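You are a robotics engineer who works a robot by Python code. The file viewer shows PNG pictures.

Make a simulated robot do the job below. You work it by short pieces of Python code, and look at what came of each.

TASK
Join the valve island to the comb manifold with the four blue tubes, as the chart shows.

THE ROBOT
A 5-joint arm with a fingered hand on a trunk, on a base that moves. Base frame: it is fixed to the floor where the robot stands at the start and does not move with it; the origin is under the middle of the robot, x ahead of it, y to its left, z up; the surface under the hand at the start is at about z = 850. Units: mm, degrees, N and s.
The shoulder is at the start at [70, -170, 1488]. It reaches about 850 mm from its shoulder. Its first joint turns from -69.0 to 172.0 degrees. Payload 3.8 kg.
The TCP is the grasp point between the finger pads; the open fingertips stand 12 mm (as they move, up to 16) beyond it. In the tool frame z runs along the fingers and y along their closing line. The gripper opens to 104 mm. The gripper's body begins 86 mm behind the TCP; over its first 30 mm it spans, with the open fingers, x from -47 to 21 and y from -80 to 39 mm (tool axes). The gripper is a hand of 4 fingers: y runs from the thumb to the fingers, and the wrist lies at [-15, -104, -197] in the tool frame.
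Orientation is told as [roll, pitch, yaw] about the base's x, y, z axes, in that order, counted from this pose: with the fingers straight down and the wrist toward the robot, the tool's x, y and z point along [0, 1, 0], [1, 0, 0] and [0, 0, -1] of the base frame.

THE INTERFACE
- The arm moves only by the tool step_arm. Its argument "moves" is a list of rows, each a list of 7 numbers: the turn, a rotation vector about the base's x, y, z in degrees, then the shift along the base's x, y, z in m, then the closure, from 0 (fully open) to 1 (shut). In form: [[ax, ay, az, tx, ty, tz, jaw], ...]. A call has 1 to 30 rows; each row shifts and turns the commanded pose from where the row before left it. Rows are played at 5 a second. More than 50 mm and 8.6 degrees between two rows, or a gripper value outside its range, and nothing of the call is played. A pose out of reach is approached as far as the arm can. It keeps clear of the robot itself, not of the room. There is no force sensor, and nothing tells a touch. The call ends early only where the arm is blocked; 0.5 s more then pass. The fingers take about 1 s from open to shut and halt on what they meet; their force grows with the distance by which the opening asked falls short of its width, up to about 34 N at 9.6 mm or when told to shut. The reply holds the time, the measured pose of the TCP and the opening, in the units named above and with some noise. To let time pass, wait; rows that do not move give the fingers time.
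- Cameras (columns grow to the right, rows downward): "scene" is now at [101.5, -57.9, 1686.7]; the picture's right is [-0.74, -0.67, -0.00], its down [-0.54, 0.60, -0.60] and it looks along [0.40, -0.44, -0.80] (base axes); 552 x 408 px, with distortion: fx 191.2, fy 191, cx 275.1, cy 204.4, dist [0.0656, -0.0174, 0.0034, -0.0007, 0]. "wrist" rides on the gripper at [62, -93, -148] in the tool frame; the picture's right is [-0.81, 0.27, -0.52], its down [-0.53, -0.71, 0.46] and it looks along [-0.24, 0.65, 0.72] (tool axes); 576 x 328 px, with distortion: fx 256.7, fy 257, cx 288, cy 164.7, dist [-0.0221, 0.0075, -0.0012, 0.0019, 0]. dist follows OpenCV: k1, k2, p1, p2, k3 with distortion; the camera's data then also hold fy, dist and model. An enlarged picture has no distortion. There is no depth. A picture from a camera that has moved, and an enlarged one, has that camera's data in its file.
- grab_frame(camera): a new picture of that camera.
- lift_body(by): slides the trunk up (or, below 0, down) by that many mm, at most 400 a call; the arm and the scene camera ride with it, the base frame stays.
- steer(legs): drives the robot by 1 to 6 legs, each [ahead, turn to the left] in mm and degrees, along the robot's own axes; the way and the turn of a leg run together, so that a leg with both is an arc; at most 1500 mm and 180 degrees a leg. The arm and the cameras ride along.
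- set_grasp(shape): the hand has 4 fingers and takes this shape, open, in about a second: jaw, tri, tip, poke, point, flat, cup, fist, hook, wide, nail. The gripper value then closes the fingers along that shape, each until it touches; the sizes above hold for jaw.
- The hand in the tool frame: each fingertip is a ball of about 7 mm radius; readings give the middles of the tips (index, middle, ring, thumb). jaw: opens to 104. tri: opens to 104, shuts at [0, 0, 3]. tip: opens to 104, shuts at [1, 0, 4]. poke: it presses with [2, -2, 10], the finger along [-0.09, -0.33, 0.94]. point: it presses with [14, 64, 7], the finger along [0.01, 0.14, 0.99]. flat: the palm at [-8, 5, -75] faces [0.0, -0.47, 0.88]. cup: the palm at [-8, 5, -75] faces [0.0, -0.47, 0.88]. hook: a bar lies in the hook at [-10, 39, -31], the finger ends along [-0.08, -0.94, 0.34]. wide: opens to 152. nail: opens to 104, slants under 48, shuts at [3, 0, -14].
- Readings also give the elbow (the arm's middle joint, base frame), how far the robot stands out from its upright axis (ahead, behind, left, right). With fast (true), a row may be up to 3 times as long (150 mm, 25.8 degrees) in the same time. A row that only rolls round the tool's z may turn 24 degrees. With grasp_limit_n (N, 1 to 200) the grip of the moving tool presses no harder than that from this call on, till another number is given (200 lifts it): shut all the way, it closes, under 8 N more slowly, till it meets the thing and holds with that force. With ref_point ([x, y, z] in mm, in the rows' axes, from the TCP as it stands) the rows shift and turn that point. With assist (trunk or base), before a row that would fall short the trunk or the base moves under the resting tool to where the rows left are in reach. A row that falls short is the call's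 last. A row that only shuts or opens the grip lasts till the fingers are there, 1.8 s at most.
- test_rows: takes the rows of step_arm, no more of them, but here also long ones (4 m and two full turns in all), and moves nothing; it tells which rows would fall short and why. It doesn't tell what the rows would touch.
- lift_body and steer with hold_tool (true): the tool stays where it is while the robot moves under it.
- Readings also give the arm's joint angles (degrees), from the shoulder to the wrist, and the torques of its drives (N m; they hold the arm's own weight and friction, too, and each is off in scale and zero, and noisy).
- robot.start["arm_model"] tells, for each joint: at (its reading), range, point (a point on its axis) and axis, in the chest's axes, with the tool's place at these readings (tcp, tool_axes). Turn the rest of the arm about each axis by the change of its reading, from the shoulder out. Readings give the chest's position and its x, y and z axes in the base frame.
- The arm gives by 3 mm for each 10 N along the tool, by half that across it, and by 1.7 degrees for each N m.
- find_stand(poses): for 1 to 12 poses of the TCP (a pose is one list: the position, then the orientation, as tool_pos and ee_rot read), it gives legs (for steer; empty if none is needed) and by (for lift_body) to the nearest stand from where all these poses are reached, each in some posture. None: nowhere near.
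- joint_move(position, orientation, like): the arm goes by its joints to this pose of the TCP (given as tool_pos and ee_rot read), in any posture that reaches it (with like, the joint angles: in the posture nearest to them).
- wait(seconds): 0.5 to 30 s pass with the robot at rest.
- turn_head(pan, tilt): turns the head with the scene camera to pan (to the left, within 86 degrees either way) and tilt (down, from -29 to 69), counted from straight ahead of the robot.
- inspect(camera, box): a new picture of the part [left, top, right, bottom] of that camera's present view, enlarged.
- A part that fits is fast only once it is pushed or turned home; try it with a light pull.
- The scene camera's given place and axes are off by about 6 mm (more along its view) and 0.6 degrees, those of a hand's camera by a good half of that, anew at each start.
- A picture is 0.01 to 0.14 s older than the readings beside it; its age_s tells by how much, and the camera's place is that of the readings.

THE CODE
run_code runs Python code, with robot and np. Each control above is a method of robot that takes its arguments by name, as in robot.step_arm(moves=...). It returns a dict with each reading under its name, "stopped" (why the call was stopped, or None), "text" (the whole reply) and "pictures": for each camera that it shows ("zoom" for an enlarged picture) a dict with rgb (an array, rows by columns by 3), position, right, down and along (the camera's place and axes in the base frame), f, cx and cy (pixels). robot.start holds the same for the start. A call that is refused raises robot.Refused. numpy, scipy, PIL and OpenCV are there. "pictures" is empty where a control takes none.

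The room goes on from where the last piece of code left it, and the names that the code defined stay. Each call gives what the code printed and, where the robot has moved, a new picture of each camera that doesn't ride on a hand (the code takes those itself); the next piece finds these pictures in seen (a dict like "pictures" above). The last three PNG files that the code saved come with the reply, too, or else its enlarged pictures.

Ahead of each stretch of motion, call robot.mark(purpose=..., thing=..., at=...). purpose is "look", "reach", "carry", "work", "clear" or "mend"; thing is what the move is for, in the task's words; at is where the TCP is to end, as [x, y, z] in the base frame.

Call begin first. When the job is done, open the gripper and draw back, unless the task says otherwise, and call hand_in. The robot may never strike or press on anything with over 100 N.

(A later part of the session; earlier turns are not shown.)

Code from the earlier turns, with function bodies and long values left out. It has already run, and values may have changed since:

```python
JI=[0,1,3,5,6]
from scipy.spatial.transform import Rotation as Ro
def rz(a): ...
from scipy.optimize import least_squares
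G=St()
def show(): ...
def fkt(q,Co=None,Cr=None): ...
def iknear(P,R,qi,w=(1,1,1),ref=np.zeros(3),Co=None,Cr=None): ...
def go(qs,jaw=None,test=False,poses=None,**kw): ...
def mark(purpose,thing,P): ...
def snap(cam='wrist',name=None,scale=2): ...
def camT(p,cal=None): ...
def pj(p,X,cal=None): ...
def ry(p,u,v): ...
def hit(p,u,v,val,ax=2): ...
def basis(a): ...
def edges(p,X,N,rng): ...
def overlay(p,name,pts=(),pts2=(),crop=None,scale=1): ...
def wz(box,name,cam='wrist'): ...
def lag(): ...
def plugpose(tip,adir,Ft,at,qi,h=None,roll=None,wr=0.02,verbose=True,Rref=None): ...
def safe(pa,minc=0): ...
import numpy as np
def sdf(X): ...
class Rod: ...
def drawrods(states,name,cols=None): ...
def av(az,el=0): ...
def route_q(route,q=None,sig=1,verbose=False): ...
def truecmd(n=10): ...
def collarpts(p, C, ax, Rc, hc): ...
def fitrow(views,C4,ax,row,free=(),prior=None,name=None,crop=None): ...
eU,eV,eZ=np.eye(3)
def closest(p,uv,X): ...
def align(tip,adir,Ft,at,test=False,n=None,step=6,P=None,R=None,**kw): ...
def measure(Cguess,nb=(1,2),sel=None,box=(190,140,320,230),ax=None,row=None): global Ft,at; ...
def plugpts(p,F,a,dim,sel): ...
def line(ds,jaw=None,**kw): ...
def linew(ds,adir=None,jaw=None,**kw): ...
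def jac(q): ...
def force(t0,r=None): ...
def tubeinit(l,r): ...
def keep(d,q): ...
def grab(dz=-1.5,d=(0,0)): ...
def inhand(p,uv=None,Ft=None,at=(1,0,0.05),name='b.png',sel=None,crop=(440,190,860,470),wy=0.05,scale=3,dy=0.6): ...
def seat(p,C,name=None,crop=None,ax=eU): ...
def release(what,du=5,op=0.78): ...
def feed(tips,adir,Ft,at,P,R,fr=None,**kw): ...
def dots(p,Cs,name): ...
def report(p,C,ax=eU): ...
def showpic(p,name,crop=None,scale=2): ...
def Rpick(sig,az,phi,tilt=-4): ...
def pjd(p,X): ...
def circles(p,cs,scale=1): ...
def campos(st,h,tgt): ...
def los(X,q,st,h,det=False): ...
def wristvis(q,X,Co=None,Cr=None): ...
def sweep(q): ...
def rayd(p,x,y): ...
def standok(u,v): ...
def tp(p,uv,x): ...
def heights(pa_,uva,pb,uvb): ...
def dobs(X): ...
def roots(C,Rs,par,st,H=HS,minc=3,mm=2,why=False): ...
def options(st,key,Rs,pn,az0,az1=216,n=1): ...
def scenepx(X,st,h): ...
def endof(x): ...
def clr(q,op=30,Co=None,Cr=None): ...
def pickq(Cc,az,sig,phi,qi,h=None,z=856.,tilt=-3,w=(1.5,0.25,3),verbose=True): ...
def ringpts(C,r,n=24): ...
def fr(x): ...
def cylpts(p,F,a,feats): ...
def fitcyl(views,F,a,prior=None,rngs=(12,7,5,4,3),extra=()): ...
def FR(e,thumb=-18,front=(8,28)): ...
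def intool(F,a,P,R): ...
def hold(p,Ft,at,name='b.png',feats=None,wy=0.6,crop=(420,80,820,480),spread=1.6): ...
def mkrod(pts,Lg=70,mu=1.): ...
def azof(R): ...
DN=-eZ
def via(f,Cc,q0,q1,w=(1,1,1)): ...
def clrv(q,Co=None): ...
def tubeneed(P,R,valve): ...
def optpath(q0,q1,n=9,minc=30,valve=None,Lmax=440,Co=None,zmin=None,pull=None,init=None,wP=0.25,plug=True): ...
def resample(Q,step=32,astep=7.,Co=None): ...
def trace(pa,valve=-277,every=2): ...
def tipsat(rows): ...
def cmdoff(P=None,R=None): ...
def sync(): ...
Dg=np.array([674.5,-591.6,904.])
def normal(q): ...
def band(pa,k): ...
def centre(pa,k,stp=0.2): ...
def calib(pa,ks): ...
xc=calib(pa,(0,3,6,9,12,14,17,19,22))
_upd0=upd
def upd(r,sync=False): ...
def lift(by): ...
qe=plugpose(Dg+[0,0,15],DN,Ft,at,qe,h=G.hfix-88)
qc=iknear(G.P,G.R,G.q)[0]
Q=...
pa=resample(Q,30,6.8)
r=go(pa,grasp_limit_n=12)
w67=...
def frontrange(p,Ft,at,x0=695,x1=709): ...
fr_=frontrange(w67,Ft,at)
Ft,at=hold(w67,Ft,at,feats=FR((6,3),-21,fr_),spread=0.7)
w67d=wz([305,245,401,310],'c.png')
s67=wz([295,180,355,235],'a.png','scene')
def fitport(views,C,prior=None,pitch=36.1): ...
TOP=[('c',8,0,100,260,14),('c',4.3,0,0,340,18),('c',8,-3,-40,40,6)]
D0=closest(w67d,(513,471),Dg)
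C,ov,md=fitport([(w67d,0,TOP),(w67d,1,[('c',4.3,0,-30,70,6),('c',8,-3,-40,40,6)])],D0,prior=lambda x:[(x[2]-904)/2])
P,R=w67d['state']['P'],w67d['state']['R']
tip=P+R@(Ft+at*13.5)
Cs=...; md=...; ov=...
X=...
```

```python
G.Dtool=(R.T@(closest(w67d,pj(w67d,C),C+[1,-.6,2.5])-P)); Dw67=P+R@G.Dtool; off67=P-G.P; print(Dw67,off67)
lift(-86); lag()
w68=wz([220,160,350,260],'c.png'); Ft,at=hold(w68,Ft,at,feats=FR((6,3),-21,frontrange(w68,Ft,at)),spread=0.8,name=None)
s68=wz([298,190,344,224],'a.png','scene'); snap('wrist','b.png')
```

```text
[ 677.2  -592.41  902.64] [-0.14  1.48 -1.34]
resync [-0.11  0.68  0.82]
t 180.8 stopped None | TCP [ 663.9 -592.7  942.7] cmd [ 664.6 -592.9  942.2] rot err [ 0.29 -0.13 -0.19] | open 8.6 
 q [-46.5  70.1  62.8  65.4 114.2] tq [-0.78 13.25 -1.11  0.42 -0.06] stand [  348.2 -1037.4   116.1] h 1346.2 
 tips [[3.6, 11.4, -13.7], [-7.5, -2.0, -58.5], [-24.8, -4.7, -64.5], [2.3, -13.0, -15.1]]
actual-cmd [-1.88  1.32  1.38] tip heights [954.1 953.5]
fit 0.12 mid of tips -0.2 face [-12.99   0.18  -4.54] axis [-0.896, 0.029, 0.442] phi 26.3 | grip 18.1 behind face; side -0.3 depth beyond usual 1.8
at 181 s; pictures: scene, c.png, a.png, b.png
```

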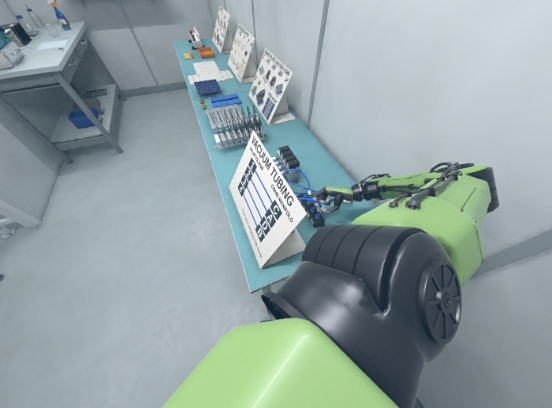

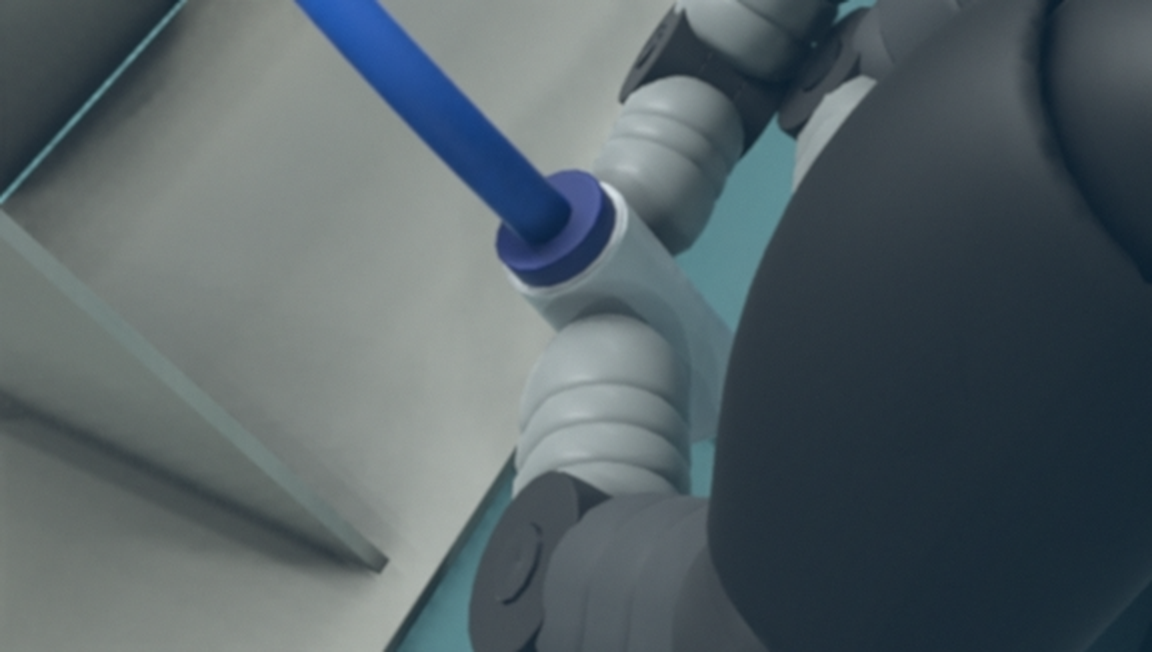

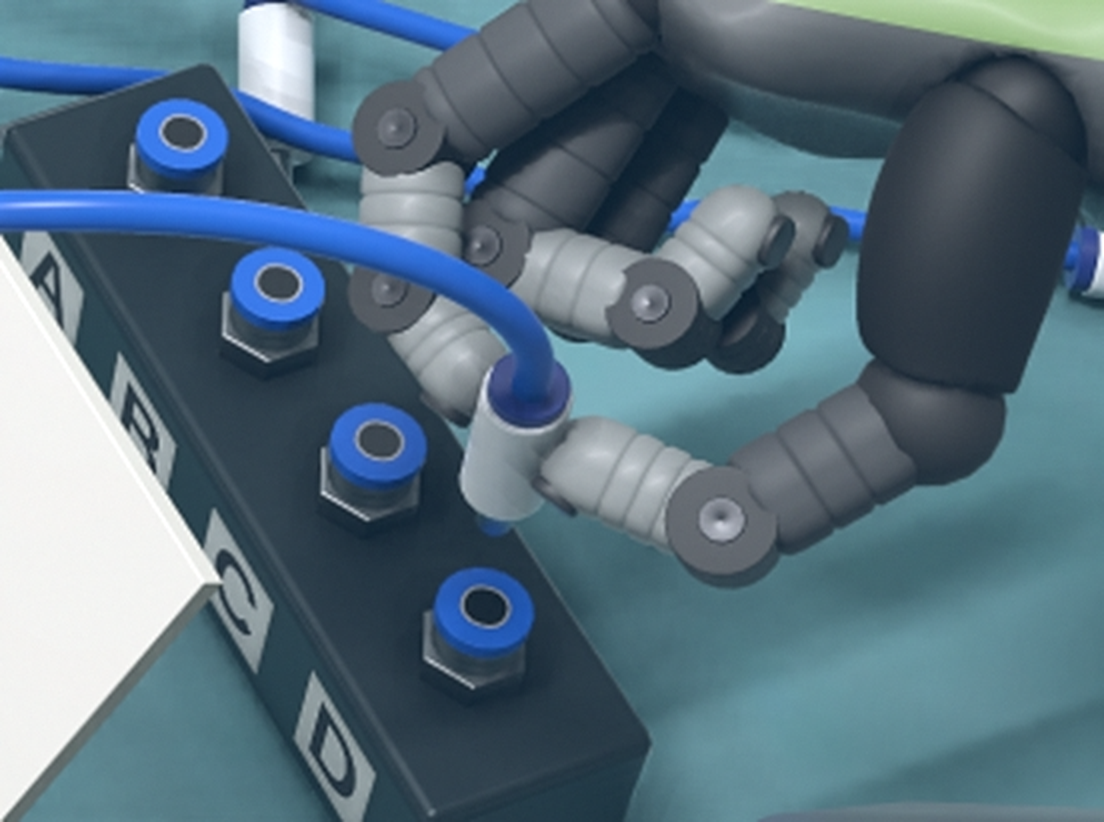

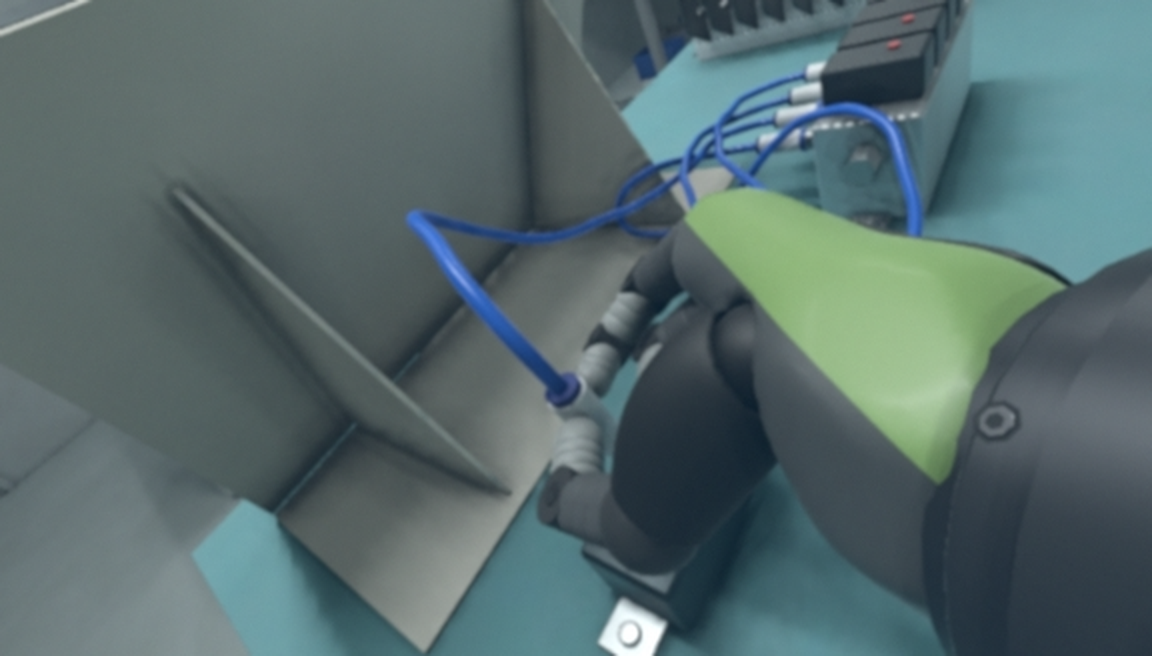

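```python
PLUGS=[('s',7,-25,-2,1,8),('c',7,0,-60,60,8),('c',6,-28,-60,60,8),('c',6,-31,100,130,3),('c',6,-31,230,260,3)]
def scenefit(p,Cg,ks,feats,uvtip=None,name='a.png',uvD=None,wa=0.02):
    p['rs']=0.7; P,R=G.P,G.R
    Cs,ov,md=fitport([(p,k,[('c',8,0,100,260,10),('c',4.3,0,0,330,12)] if kind=='free' else kind) for k,kind in ks],hit(p,*uvD,904) if uvD else Cg,prior=lambda x:[(x[2]-904)/.05])
    a0=R@at; tip0=closest(p,uvtip,Cs+[0,0,P[2]+(R@(Ft+at*13.5))[2]-904]); F0=tip0-a0*13.5
    F,a,e,o2,m2=fitcyl([(p,feats)],F0,a0,prior=lambda F,a,e:np.r_[(F[2]-F0[2])/.05,np.cross(a,a0)/wa],rngs=(8,5,4,3))
    c=pj(p,(Cs+F)/2); overlay(p,name,np.vstack([o[0] for o in ov]),o2[0][0],crop=(c[0]-190,c[1]-210,c[0]+190,c[1]+150),scale=3)
    o,_=camT(p); w=Cs-o; w/=np.linalg.norm(w); lat=np.cross(w,eZ); lat/=np.linalg.norm(lat); up=np.cross(lat,w); d=F+a*13.5-Cs
    print('scene: port',Cs.round(2),round(md,2),'| plug fit',round(m2,2),'axis',a.round(3).tolist(),'| tip-port across %.2f up %.2f'%(d@lat,d@up),'lat',lat.round(2),'up',up.round(2)); return d,lat,up,Cs
X,_=cylpts(s68,np.array([673,-588,934.]),G.R@at,[('s',7,-25,-2,1,3)]); print(pj(s68,X))
ds,lat,up,Cs=scenefit(s68,None,[(0,'free'),(1,'free'),(2,'free')],[('s',7,-25,-2,-1,8),('s',7,-6,-1.5,1,3)]+PLUGS[1:]+[('s',3,9.5,12,1,2),('s',3,9.5,12,-1,2)],uvtip=(493,523),uvD=(485,607))
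w68v=wz([300,20,440,120],'c.png')
```

```text
[[485.65 392.11]
 [476.18 429.07]
 [466.96 465.05]]
scene: port [ 672.16 -592.32  904.  ] 0.18 | plug fit 0.2 axis [0.099, 0.071, -0.993] | tip-port across -2.91 up 13.67 lat [ 0.72 -0.69  0.  ] up [0.56 0.59 0.58]
at 181 s; pictures: a.png, c.png
```

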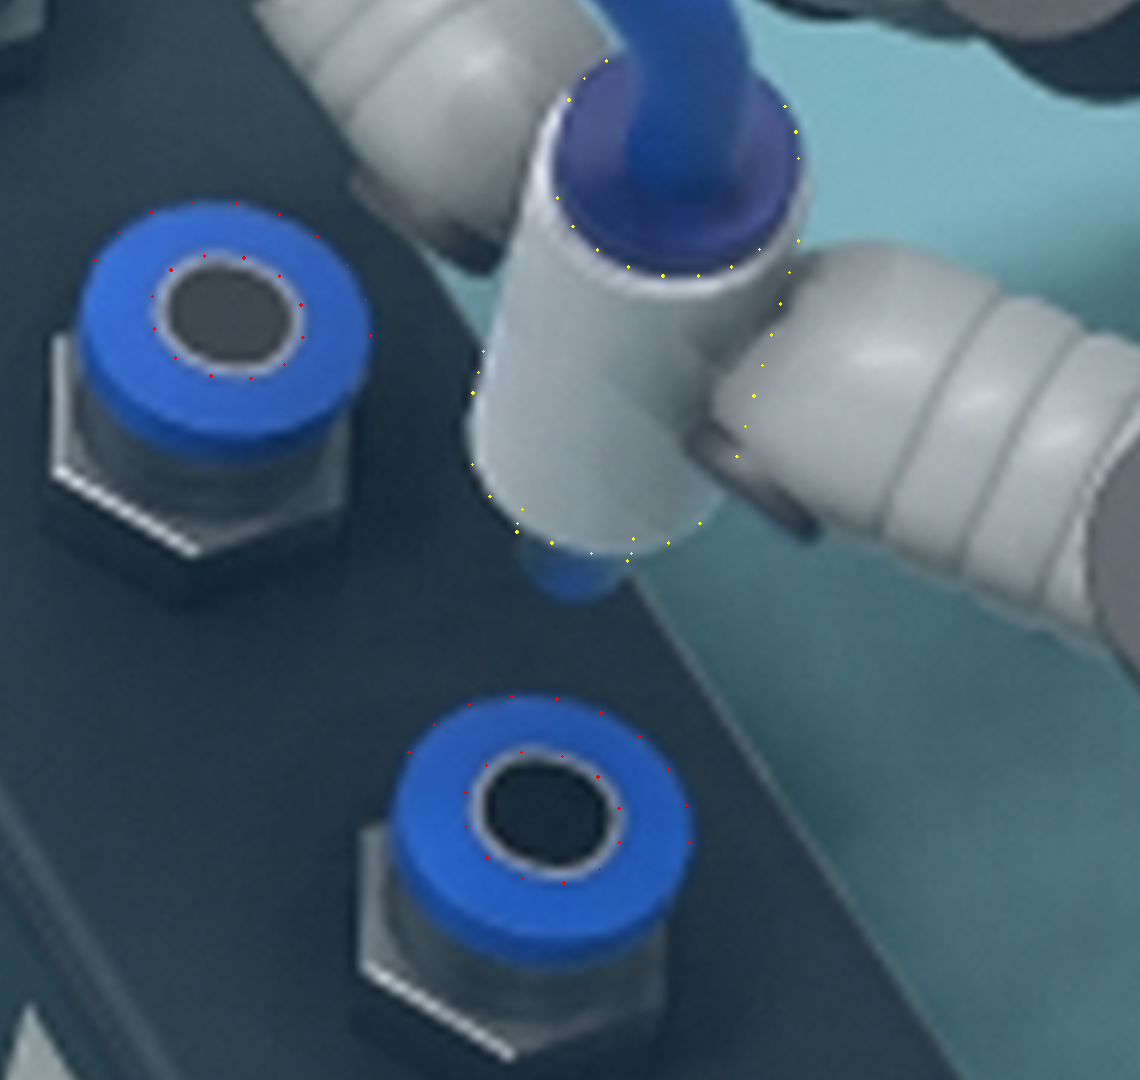

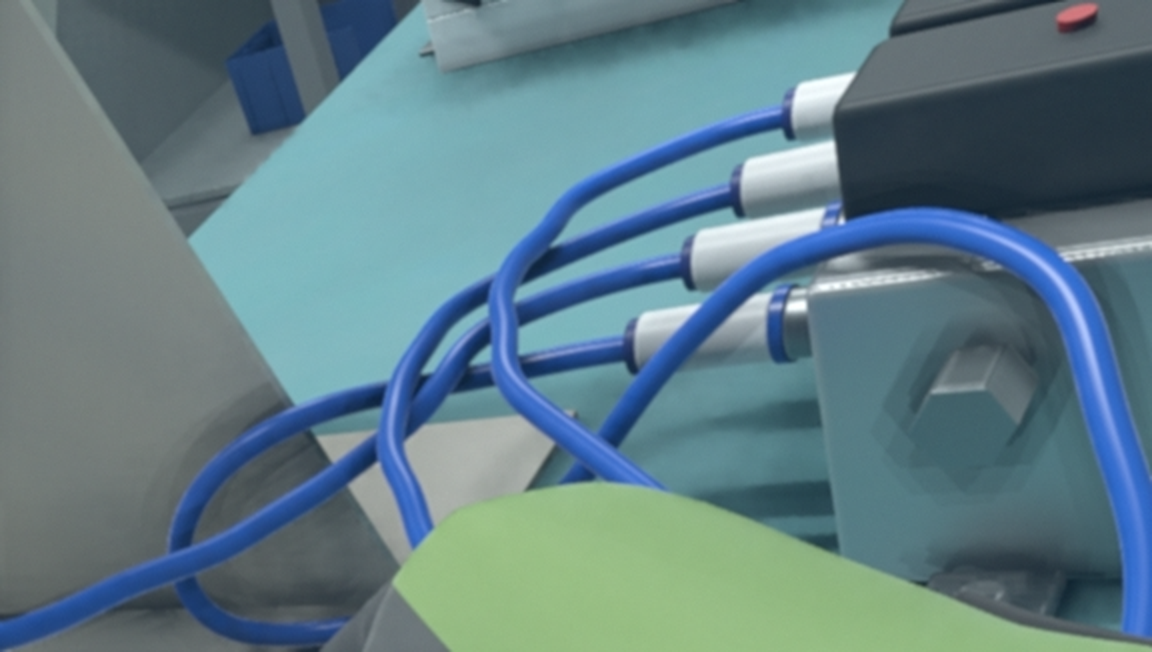

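```python
PL2=[('s',7,-25,-2,1,8),('s',7,-26,-24,-1,2)]+PLUGS[1:]
ds,lat,up,Cs=scenefit(s68,None,[(0,'free'),(1,'free'),(2,'free')],PL2,uvtip=(493,523),uvD=(485,607),name='b.png')
def combine(dw,ray,ds,lat,up,sw=.6,ss=.25,sr=2.5):
    r_,b,c=basis(np.array(ray,float)); A=np.array([b/sw,c/sw,r_/sr,lat/ss,up/ss]); y=np.r_[b@dw/sw,c@dw/sw,r_@dw/sr,lat@ds/ss,up@ds/ss]
    d=np.linalg.lstsq(A,y,rcond=None)[0]; print('offset',d.round(2),'residuals',(A@d-y).round(1)); return d
P,R=w67d['state']['P'],w67d['state']['R']; dw=P+R@(Ft+at*13.5)-[0,0,86]-C
d=combine(dw,C-camT(w67d)[0],ds,lat,up)
Dc=G.P+G.R@(Ft+at*13.5)-d; print(dw,Dc)
mark('work','blue tube coupling into D',G.P-d-[0,0,13])
r=feed([Dc+d*[.6,.6,.75],Dc+d*[.2,.2,.5],Dc+[0,0,5.5],Dc+[0,0,3]],DN,Ft,at,G.P,G.R,fr=[.4,.8,1])
w69=wz([220,160,350,260],'c.png'); Ft,at=hold(w69,Ft,at,feats=FR((6,3),-21,frontrange(w69,Ft,at)),spread=0.8,name=None)
s69=wz([298,190,344,224],'a.png','scene')
```

```text
scene: port [ 672.16 -592.32  904.  ] 0.18 | plug fit 0.14 axis [0.1, 0.069, -0.993] | tip-port across -2.82 up 13.66 lat [ 0.72 -0.69  0.  ] up [0.56 0.59 0.58]
offset [ 0.24  4.3  18.98] residuals [ 0.  -0.4 -0.4  0.1 -0.1]
[-0.1   4.26 18.02] [ 675.74 -592.74  901.26]
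t 182.0 stopped None | TCP [ 665.1 -593.6  926.9] cmd [ 666.  -594.3  927.4] rot err [ 0.14 -0.02 -0.09] | open 8.6 
 q [-42.9  63.7  60.   65.1 119.6] tq [-0.63 14.28 -0.52  0.53 -0.07] stand [  348.6 -1037.1   116.1] h 1346.2 
 tips [[3.6, 11.4, -13.7], [-7.5, -2.0, -58.5], [-24.8, -4.7, -64.5], [2.3, -13.0, -15.1]]
fit 0.09 mid of tips -0.2 face [-13.01   0.24  -4.64] axis [-0.899, 0.033, 0.437] phi 25.9 | grip 18.0 behind face; side -0.4 depth beyond usual 1.8
at 182 s; pictures: scene, b.png, c.png, a.png
```

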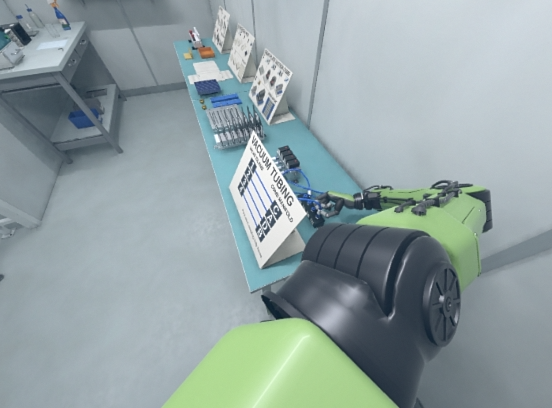

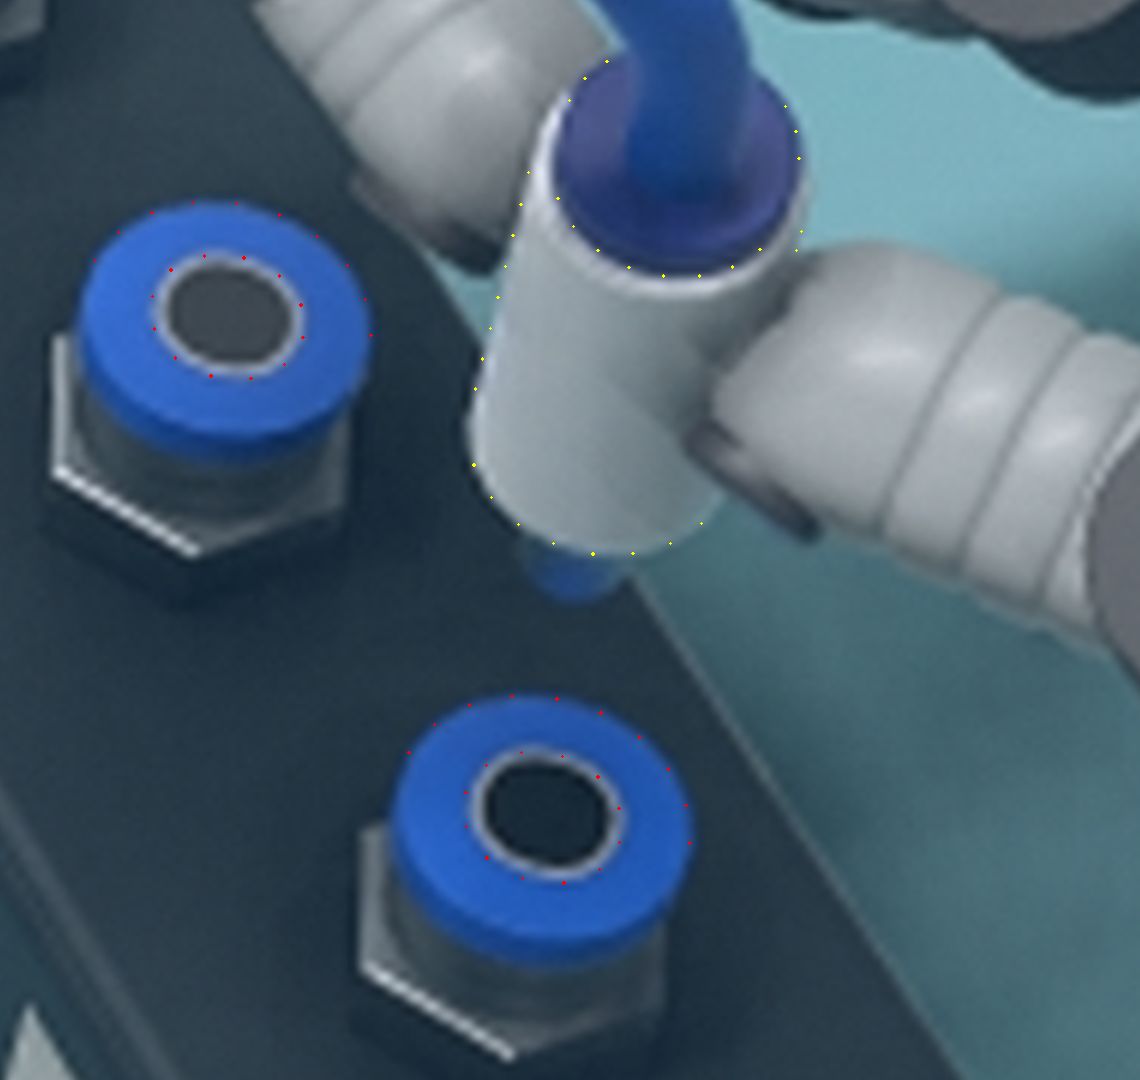

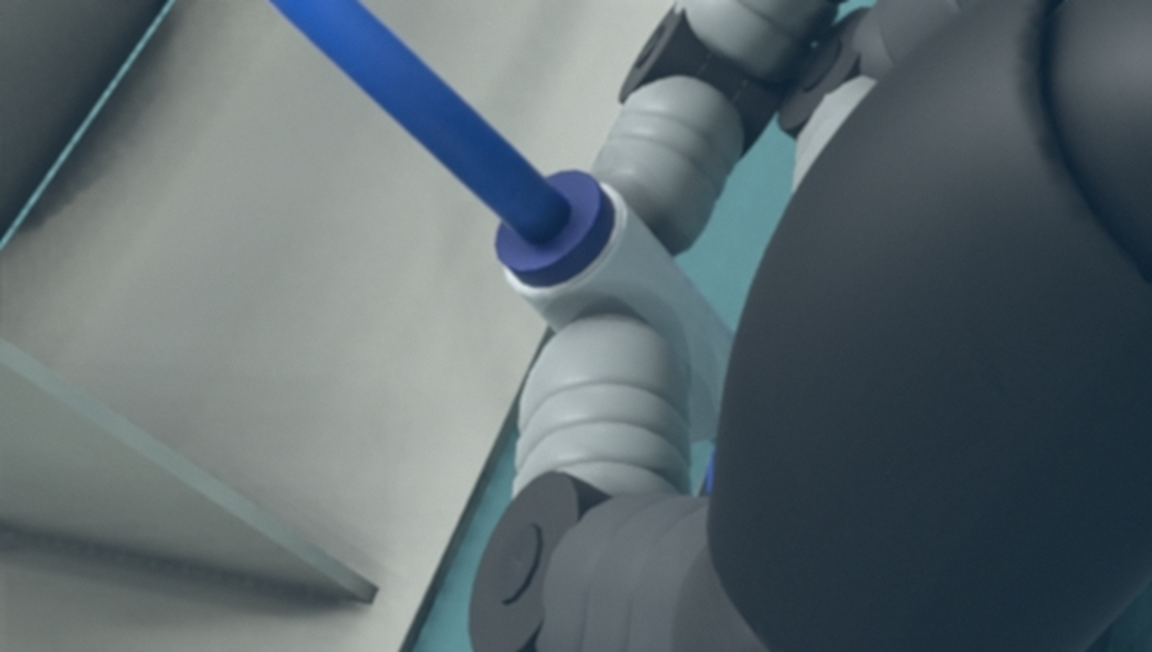

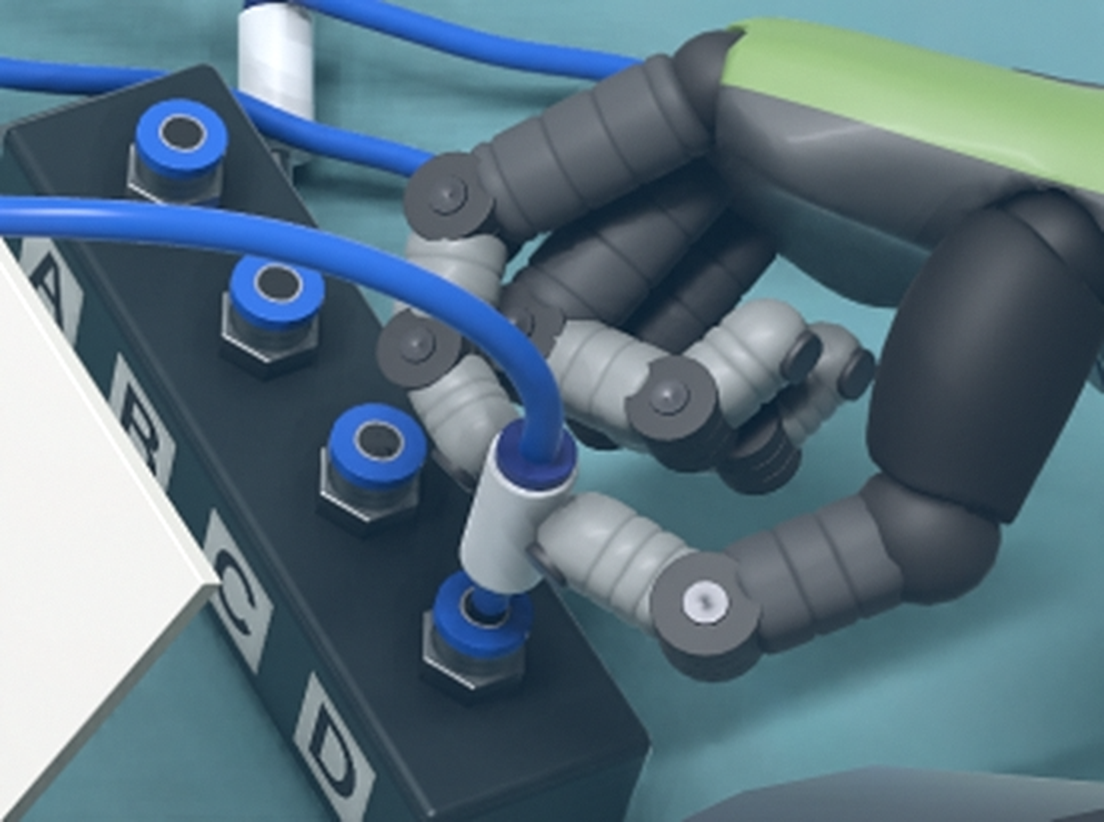

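```python
ds,lat,up,Cs=scenefit(s69,None,[(0,[('c',8,-3,-60,60,8)]),(1,'free'),(2,[('c',4.3,0,-100,100,8)]),(3,'free')],PL2,uvtip=(488,600),uvD=(485,607),name='b.png')
print(G.P+G.R@(Ft+at*13.5)-Dc)
```

```text
scene: port [ 672.17 -592.23  904.  ] 0.17 | plug fit 0.07 axis [0.013, 0.006, -1.0] | tip-port across 0.50 up 1.28 lat [ 0.72 -0.69  0.  ] up [0.56 0.59 0.58]
[0.16 0.14 3.03]
at 182 s; pictures: b.png
```

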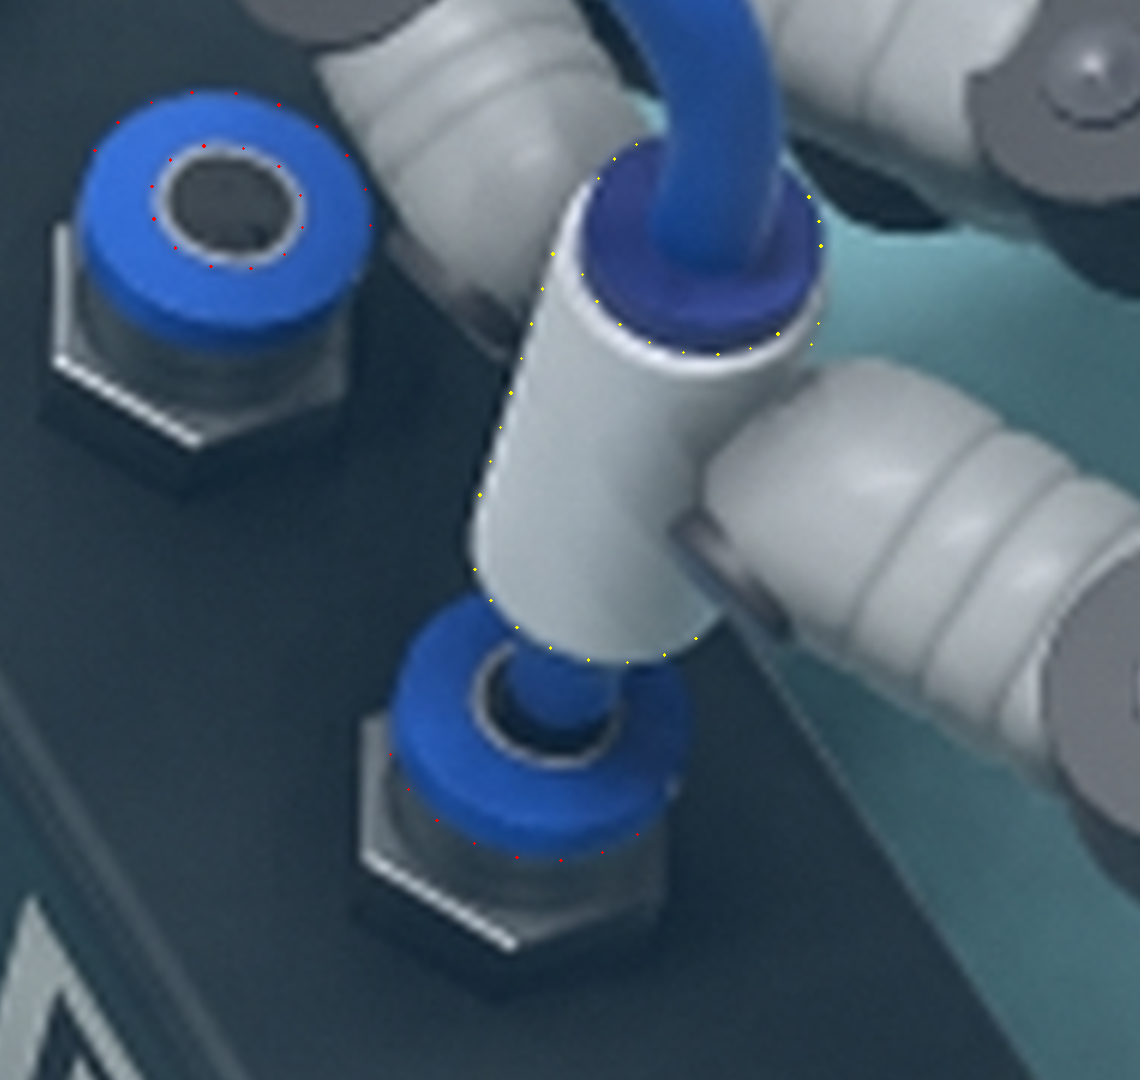

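```python
c=-0.5*lat+0.2*np.array([.69,.72,0]); T0=np.array(G.r['joint torques'])[JI]
r=linew([c+[0,0,-1.5],c+[0,0,-4],c+[0,0,-6.5]],adir=DN); force(T0); lag()
s70=wz([298,190,344,224],None,'scene')
ds,lat,up,Cs=scenefit(s70,None,[(0,[('c',8,-3,-60,60,8)]),(2,[('c',4.3,0,-100,100,8)]),(3,'free')],PL2,uvtip=(481,617),uvD=(485,607),name='b.png')
```

```text
t 183.0 stopped None | TCP [ 664.7 -593.6  921. ] cmd [ 665.8 -593.5  920.9] rot err [ 0.26 -0.21 -0.1 ] | open 8.6 
 q [-42.5  62.7  59.9  63.9 119.5] tq [-1.75 13.24 -0.22  0.23 -0.04] stand [  348.2 -1037.4   116.1] h 1346.2 
 tips [[3.6, 11.4, -13.7], [-7.5, -2.0, -58.5], [-24.8, -4.7, -64.5], [2.3, -13.0, -15.1]]
hand pushes with [ 0.6  0.1 -0.9] N; rest [-0.88 -0.9   0.63 -0.1   0.06]
actual-cmd [0.14 0.98 1.1 ] tip heights [931.  931.2]
scene: port [ 672.   -592.26  904.  ] 0.21 | plug fit 0.16 axis [0.021, 0.019, -1.0] | tip-port across 0.12 up -1.47 lat [ 0.72 -0.69  0.  ] up [0.56 0.59 0.58]
at 183 s; pictures: scene, b.png
```

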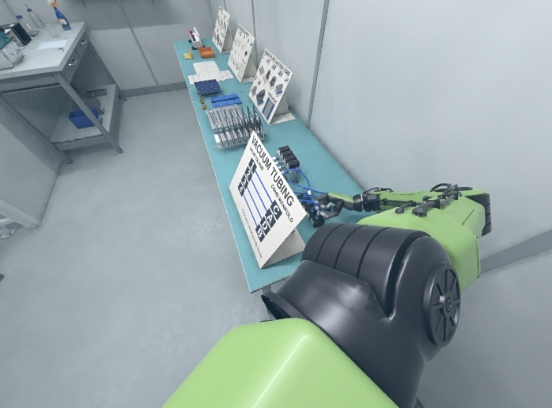

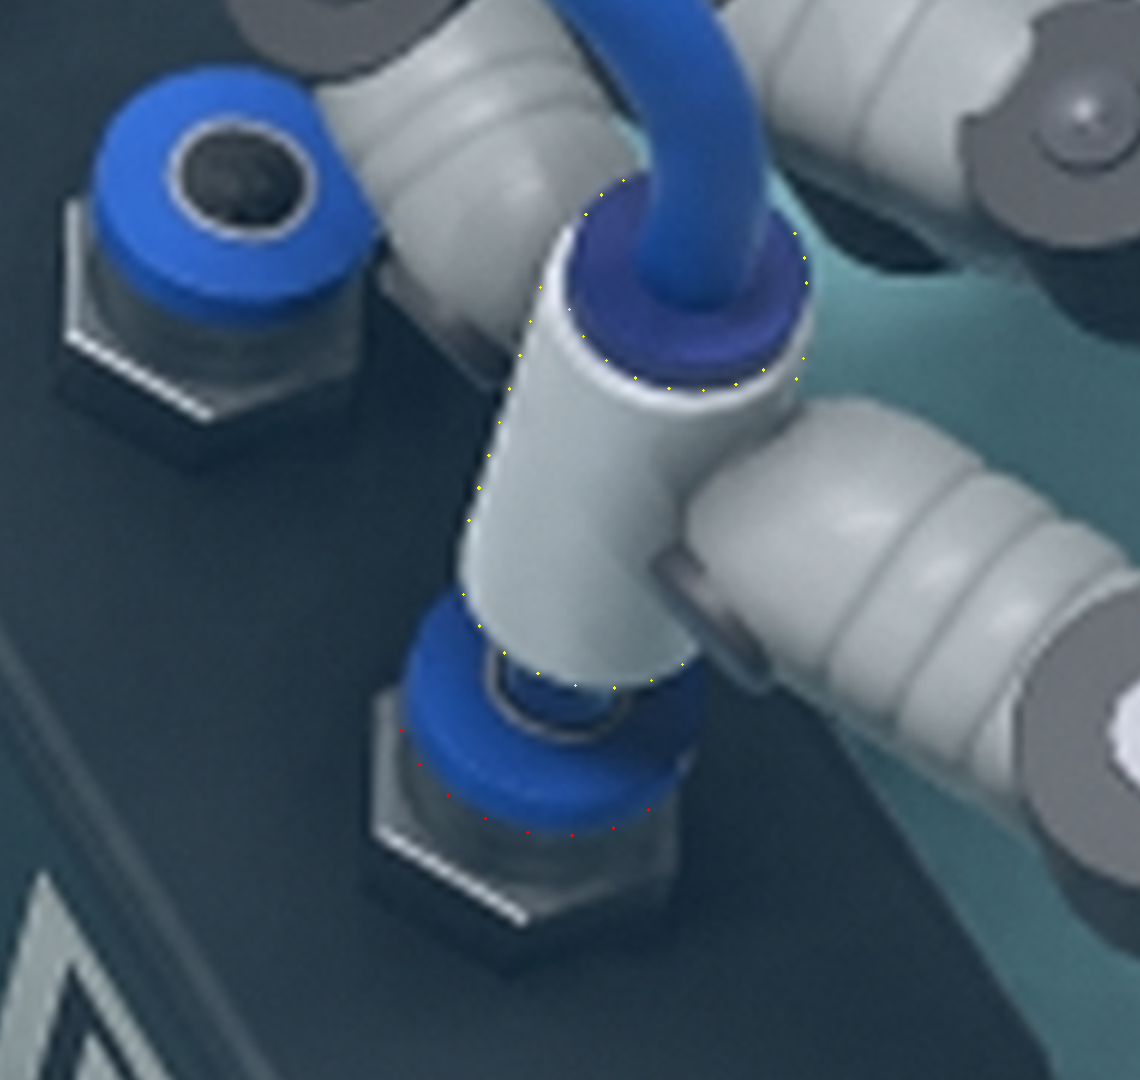

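```python
T0=np.array(G.r['joint torques'])[JI]
r=linew([(0,0,-z_) for z_ in (3,6,9,12,14.5,16.5)],adir=DN,grasp_limit_n=20); force(T0); lag()
s71=wz([298,190,344,224],None,'scene')
def seatfit(p,ks,uvD,feats=None,name='b.png',gap=0.):
    p['rs']=0.7
    Cs,ov,md=fitport([(p,k,[('c',8,0,100,260,10),('c',4.3,0,0,330,12)] if kind=='free' else kind) for k,kind in ks],hit(p,*uvD,904),prior=lambda x:[(x[2]-904)/.05]); best=None
    for g in (0,2.5,5,7.5):
        F,a,e,o2,m2=fitcyl([(p,feats or PL2[:2]+PL2[3:])],Cs+[0,0,g],DN,prior=lambda F,a,e:np.r_[((F+a*(F[2]-Cs[2]+3))-Cs)[:2]/.15,np.cross(a,DN)/.02],rngs=(8,5,4,3))
        sc=np.mean(np.log(edges(p,*cylpts(p,F,a,feats or PL2[:2]+PL2[3:]),1.5)[2]))-m2
        if best is None or sc>best[0]: best=(sc,F,a,o2,m2)
    sc,F,a,o2,m2=best; c=pj(p,(Cs+F)/2); overlay(p,name,np.vstack([o[0] for o in ov]),o2[0][0],crop=(c[0]-190,c[1]-210,c[0]+190,c[1]+150),scale=3)
    print('gap %.2f'%(F[2]-Cs[2]),'axis',a.round(3).tolist(),'fit',round(md,2),round(m2,2))
seatfit(s71,[(0,[('c',8,-3,-60,60,8)]),(3,'free')],(485,607))
```

```text
t 184.6 stopped None | TCP [ 664.2 -592.7  909.1] cmd [ 665.7 -592.6  904.4] rot err [0.32 0.08 0.24] | open 8.6 
 q [-40.9  59.9  59.2  61.6 119.2] tq [-6.95  8.47 -2.04 -0.74 -0.37] stand [  349.1 -1038.6   116.1] h 1346.2 
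 tips [[3.0, 11.5, -14.4], [-8.1, -1.9, -59.2], [-25.1, -5.0, -65.2], [3.9, -12.7, -15.8]]
hand pushes with [ 2.6 -6.9 -9.1] N; rest [-0.35 -0.89  0.22 -0.06  0.04]
actual-cmd [-1.77  0.62  3.19] tip heights [916.4 918.4]
gap 0.37 axis [0.031, -0.004, -1.0] fit 0.24 0.17
at 185 s; pictures: scene, b.png
```

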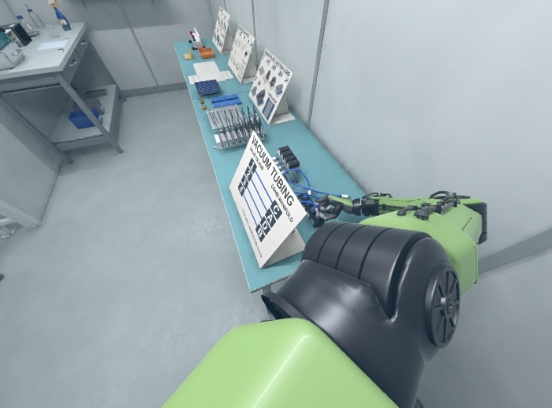

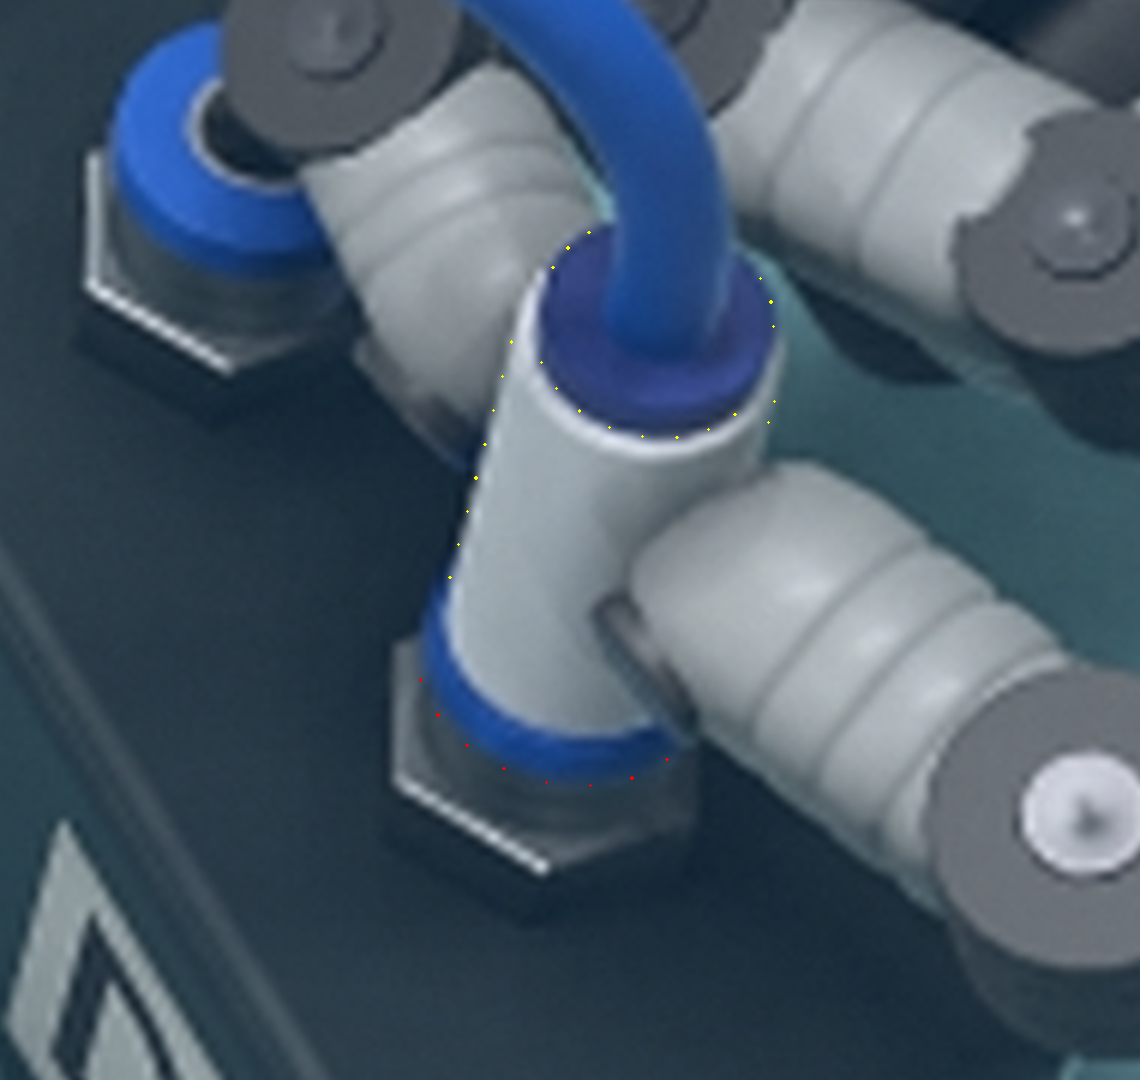

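```python
r=linew([(0,0,3),(0,0,6.5),(0,0,9.5)],adir=DN); force(T0); lag()
s72=wz([298,190,344,224],None,'scene'); seatfit(s72,[(0,[('c',8,-3,-60,60,8)]),(3,'free')],(485,607))
```

```text
t 185.6 stopped None | TCP [ 663.8 -593.7  914.6] cmd [ 665.8 -593.1  913.9] rot err [ 0.02 -0.04 -0.27] | open 7.6 
 q [-41.8  61.2  59.9  62.4 119.4] tq [-0.24 16.51  0.89  0.99  0.11] stand [  349.5 -1035.    116.1] h 1346.2 
 tips [[4.4, 10.5, -14.8], [-8.1, -1.9, -59.2], [-25.1, -5.0, -65.2], [0.5, -13.0, -14.7]]
hand pushes with [-0.2  1.5  5.9] N; rest [-0.19  1.47  0.37  0.03 -0.04]
actual-cmd [-0.23  1.24 -0.52] tip heights [923.6 920.7]
gap -0.23 axis [-0.003, 0.01, -1.0] fit 0.24 0.16
at 186 s; pictures: scene, b.png
```

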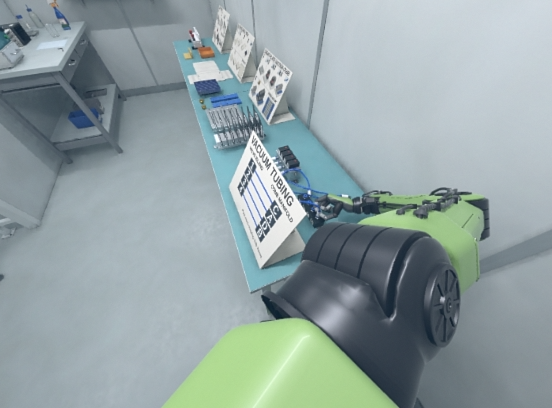

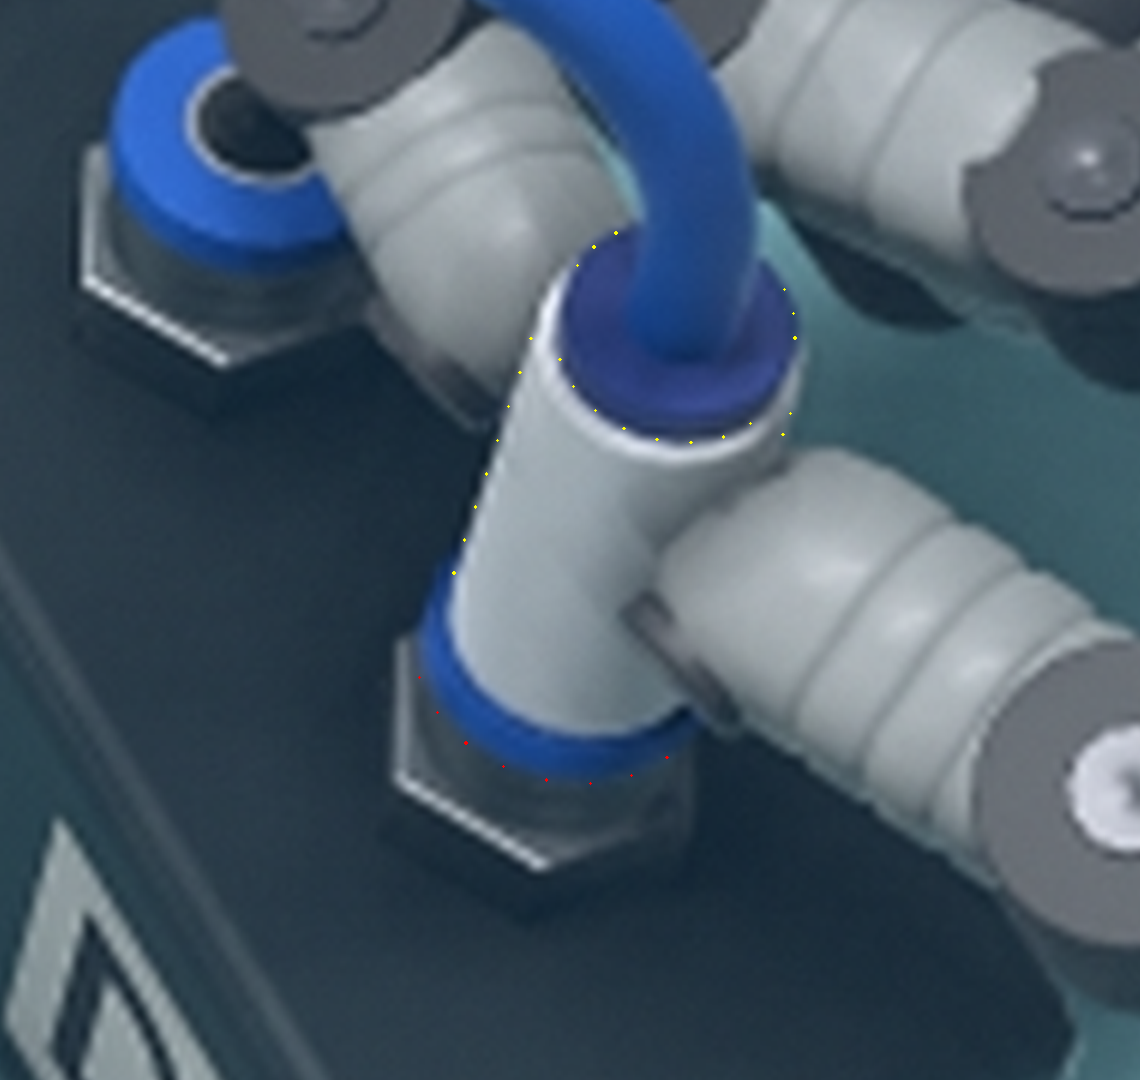

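```python
mark('clear','blue tube coupling in D',G.P+[30,5,25])
r=linew([(0,0,-2.5)]*2,adir=DN,jaw=[1,0.83]); lag()
s73=wz([298,190,344,224],'a.png','scene'); print(azof(G.R))
```

```text
trunk now 1344.4 was 1346.17897439896
t 187.1 stopped None | TCP [ 665.  -593.5  910.8] cmd [ 665.8 -593.   911.4] rot err [-0.08 -0.05  0.04] | open 17.6 
 q [-41.6  61.   59.7  62.4 119.6] tq [-2.14 13.71 -0.28  0.48 -0.04] stand [  349.4 -1037.8   116.1] h 1343.4 
 tips [[2.5, 15.9, -14.2], [-8.8, -4.1, -49.5], [-25.0, -8.4, -57.4], [1.9, -17.6, -14.8]]
actual-cmd [-0.68  1.09 -0.37] tip heights [919.1 919.8]
186.35687883388098
at 187 s; pictures: scene, a.png
```

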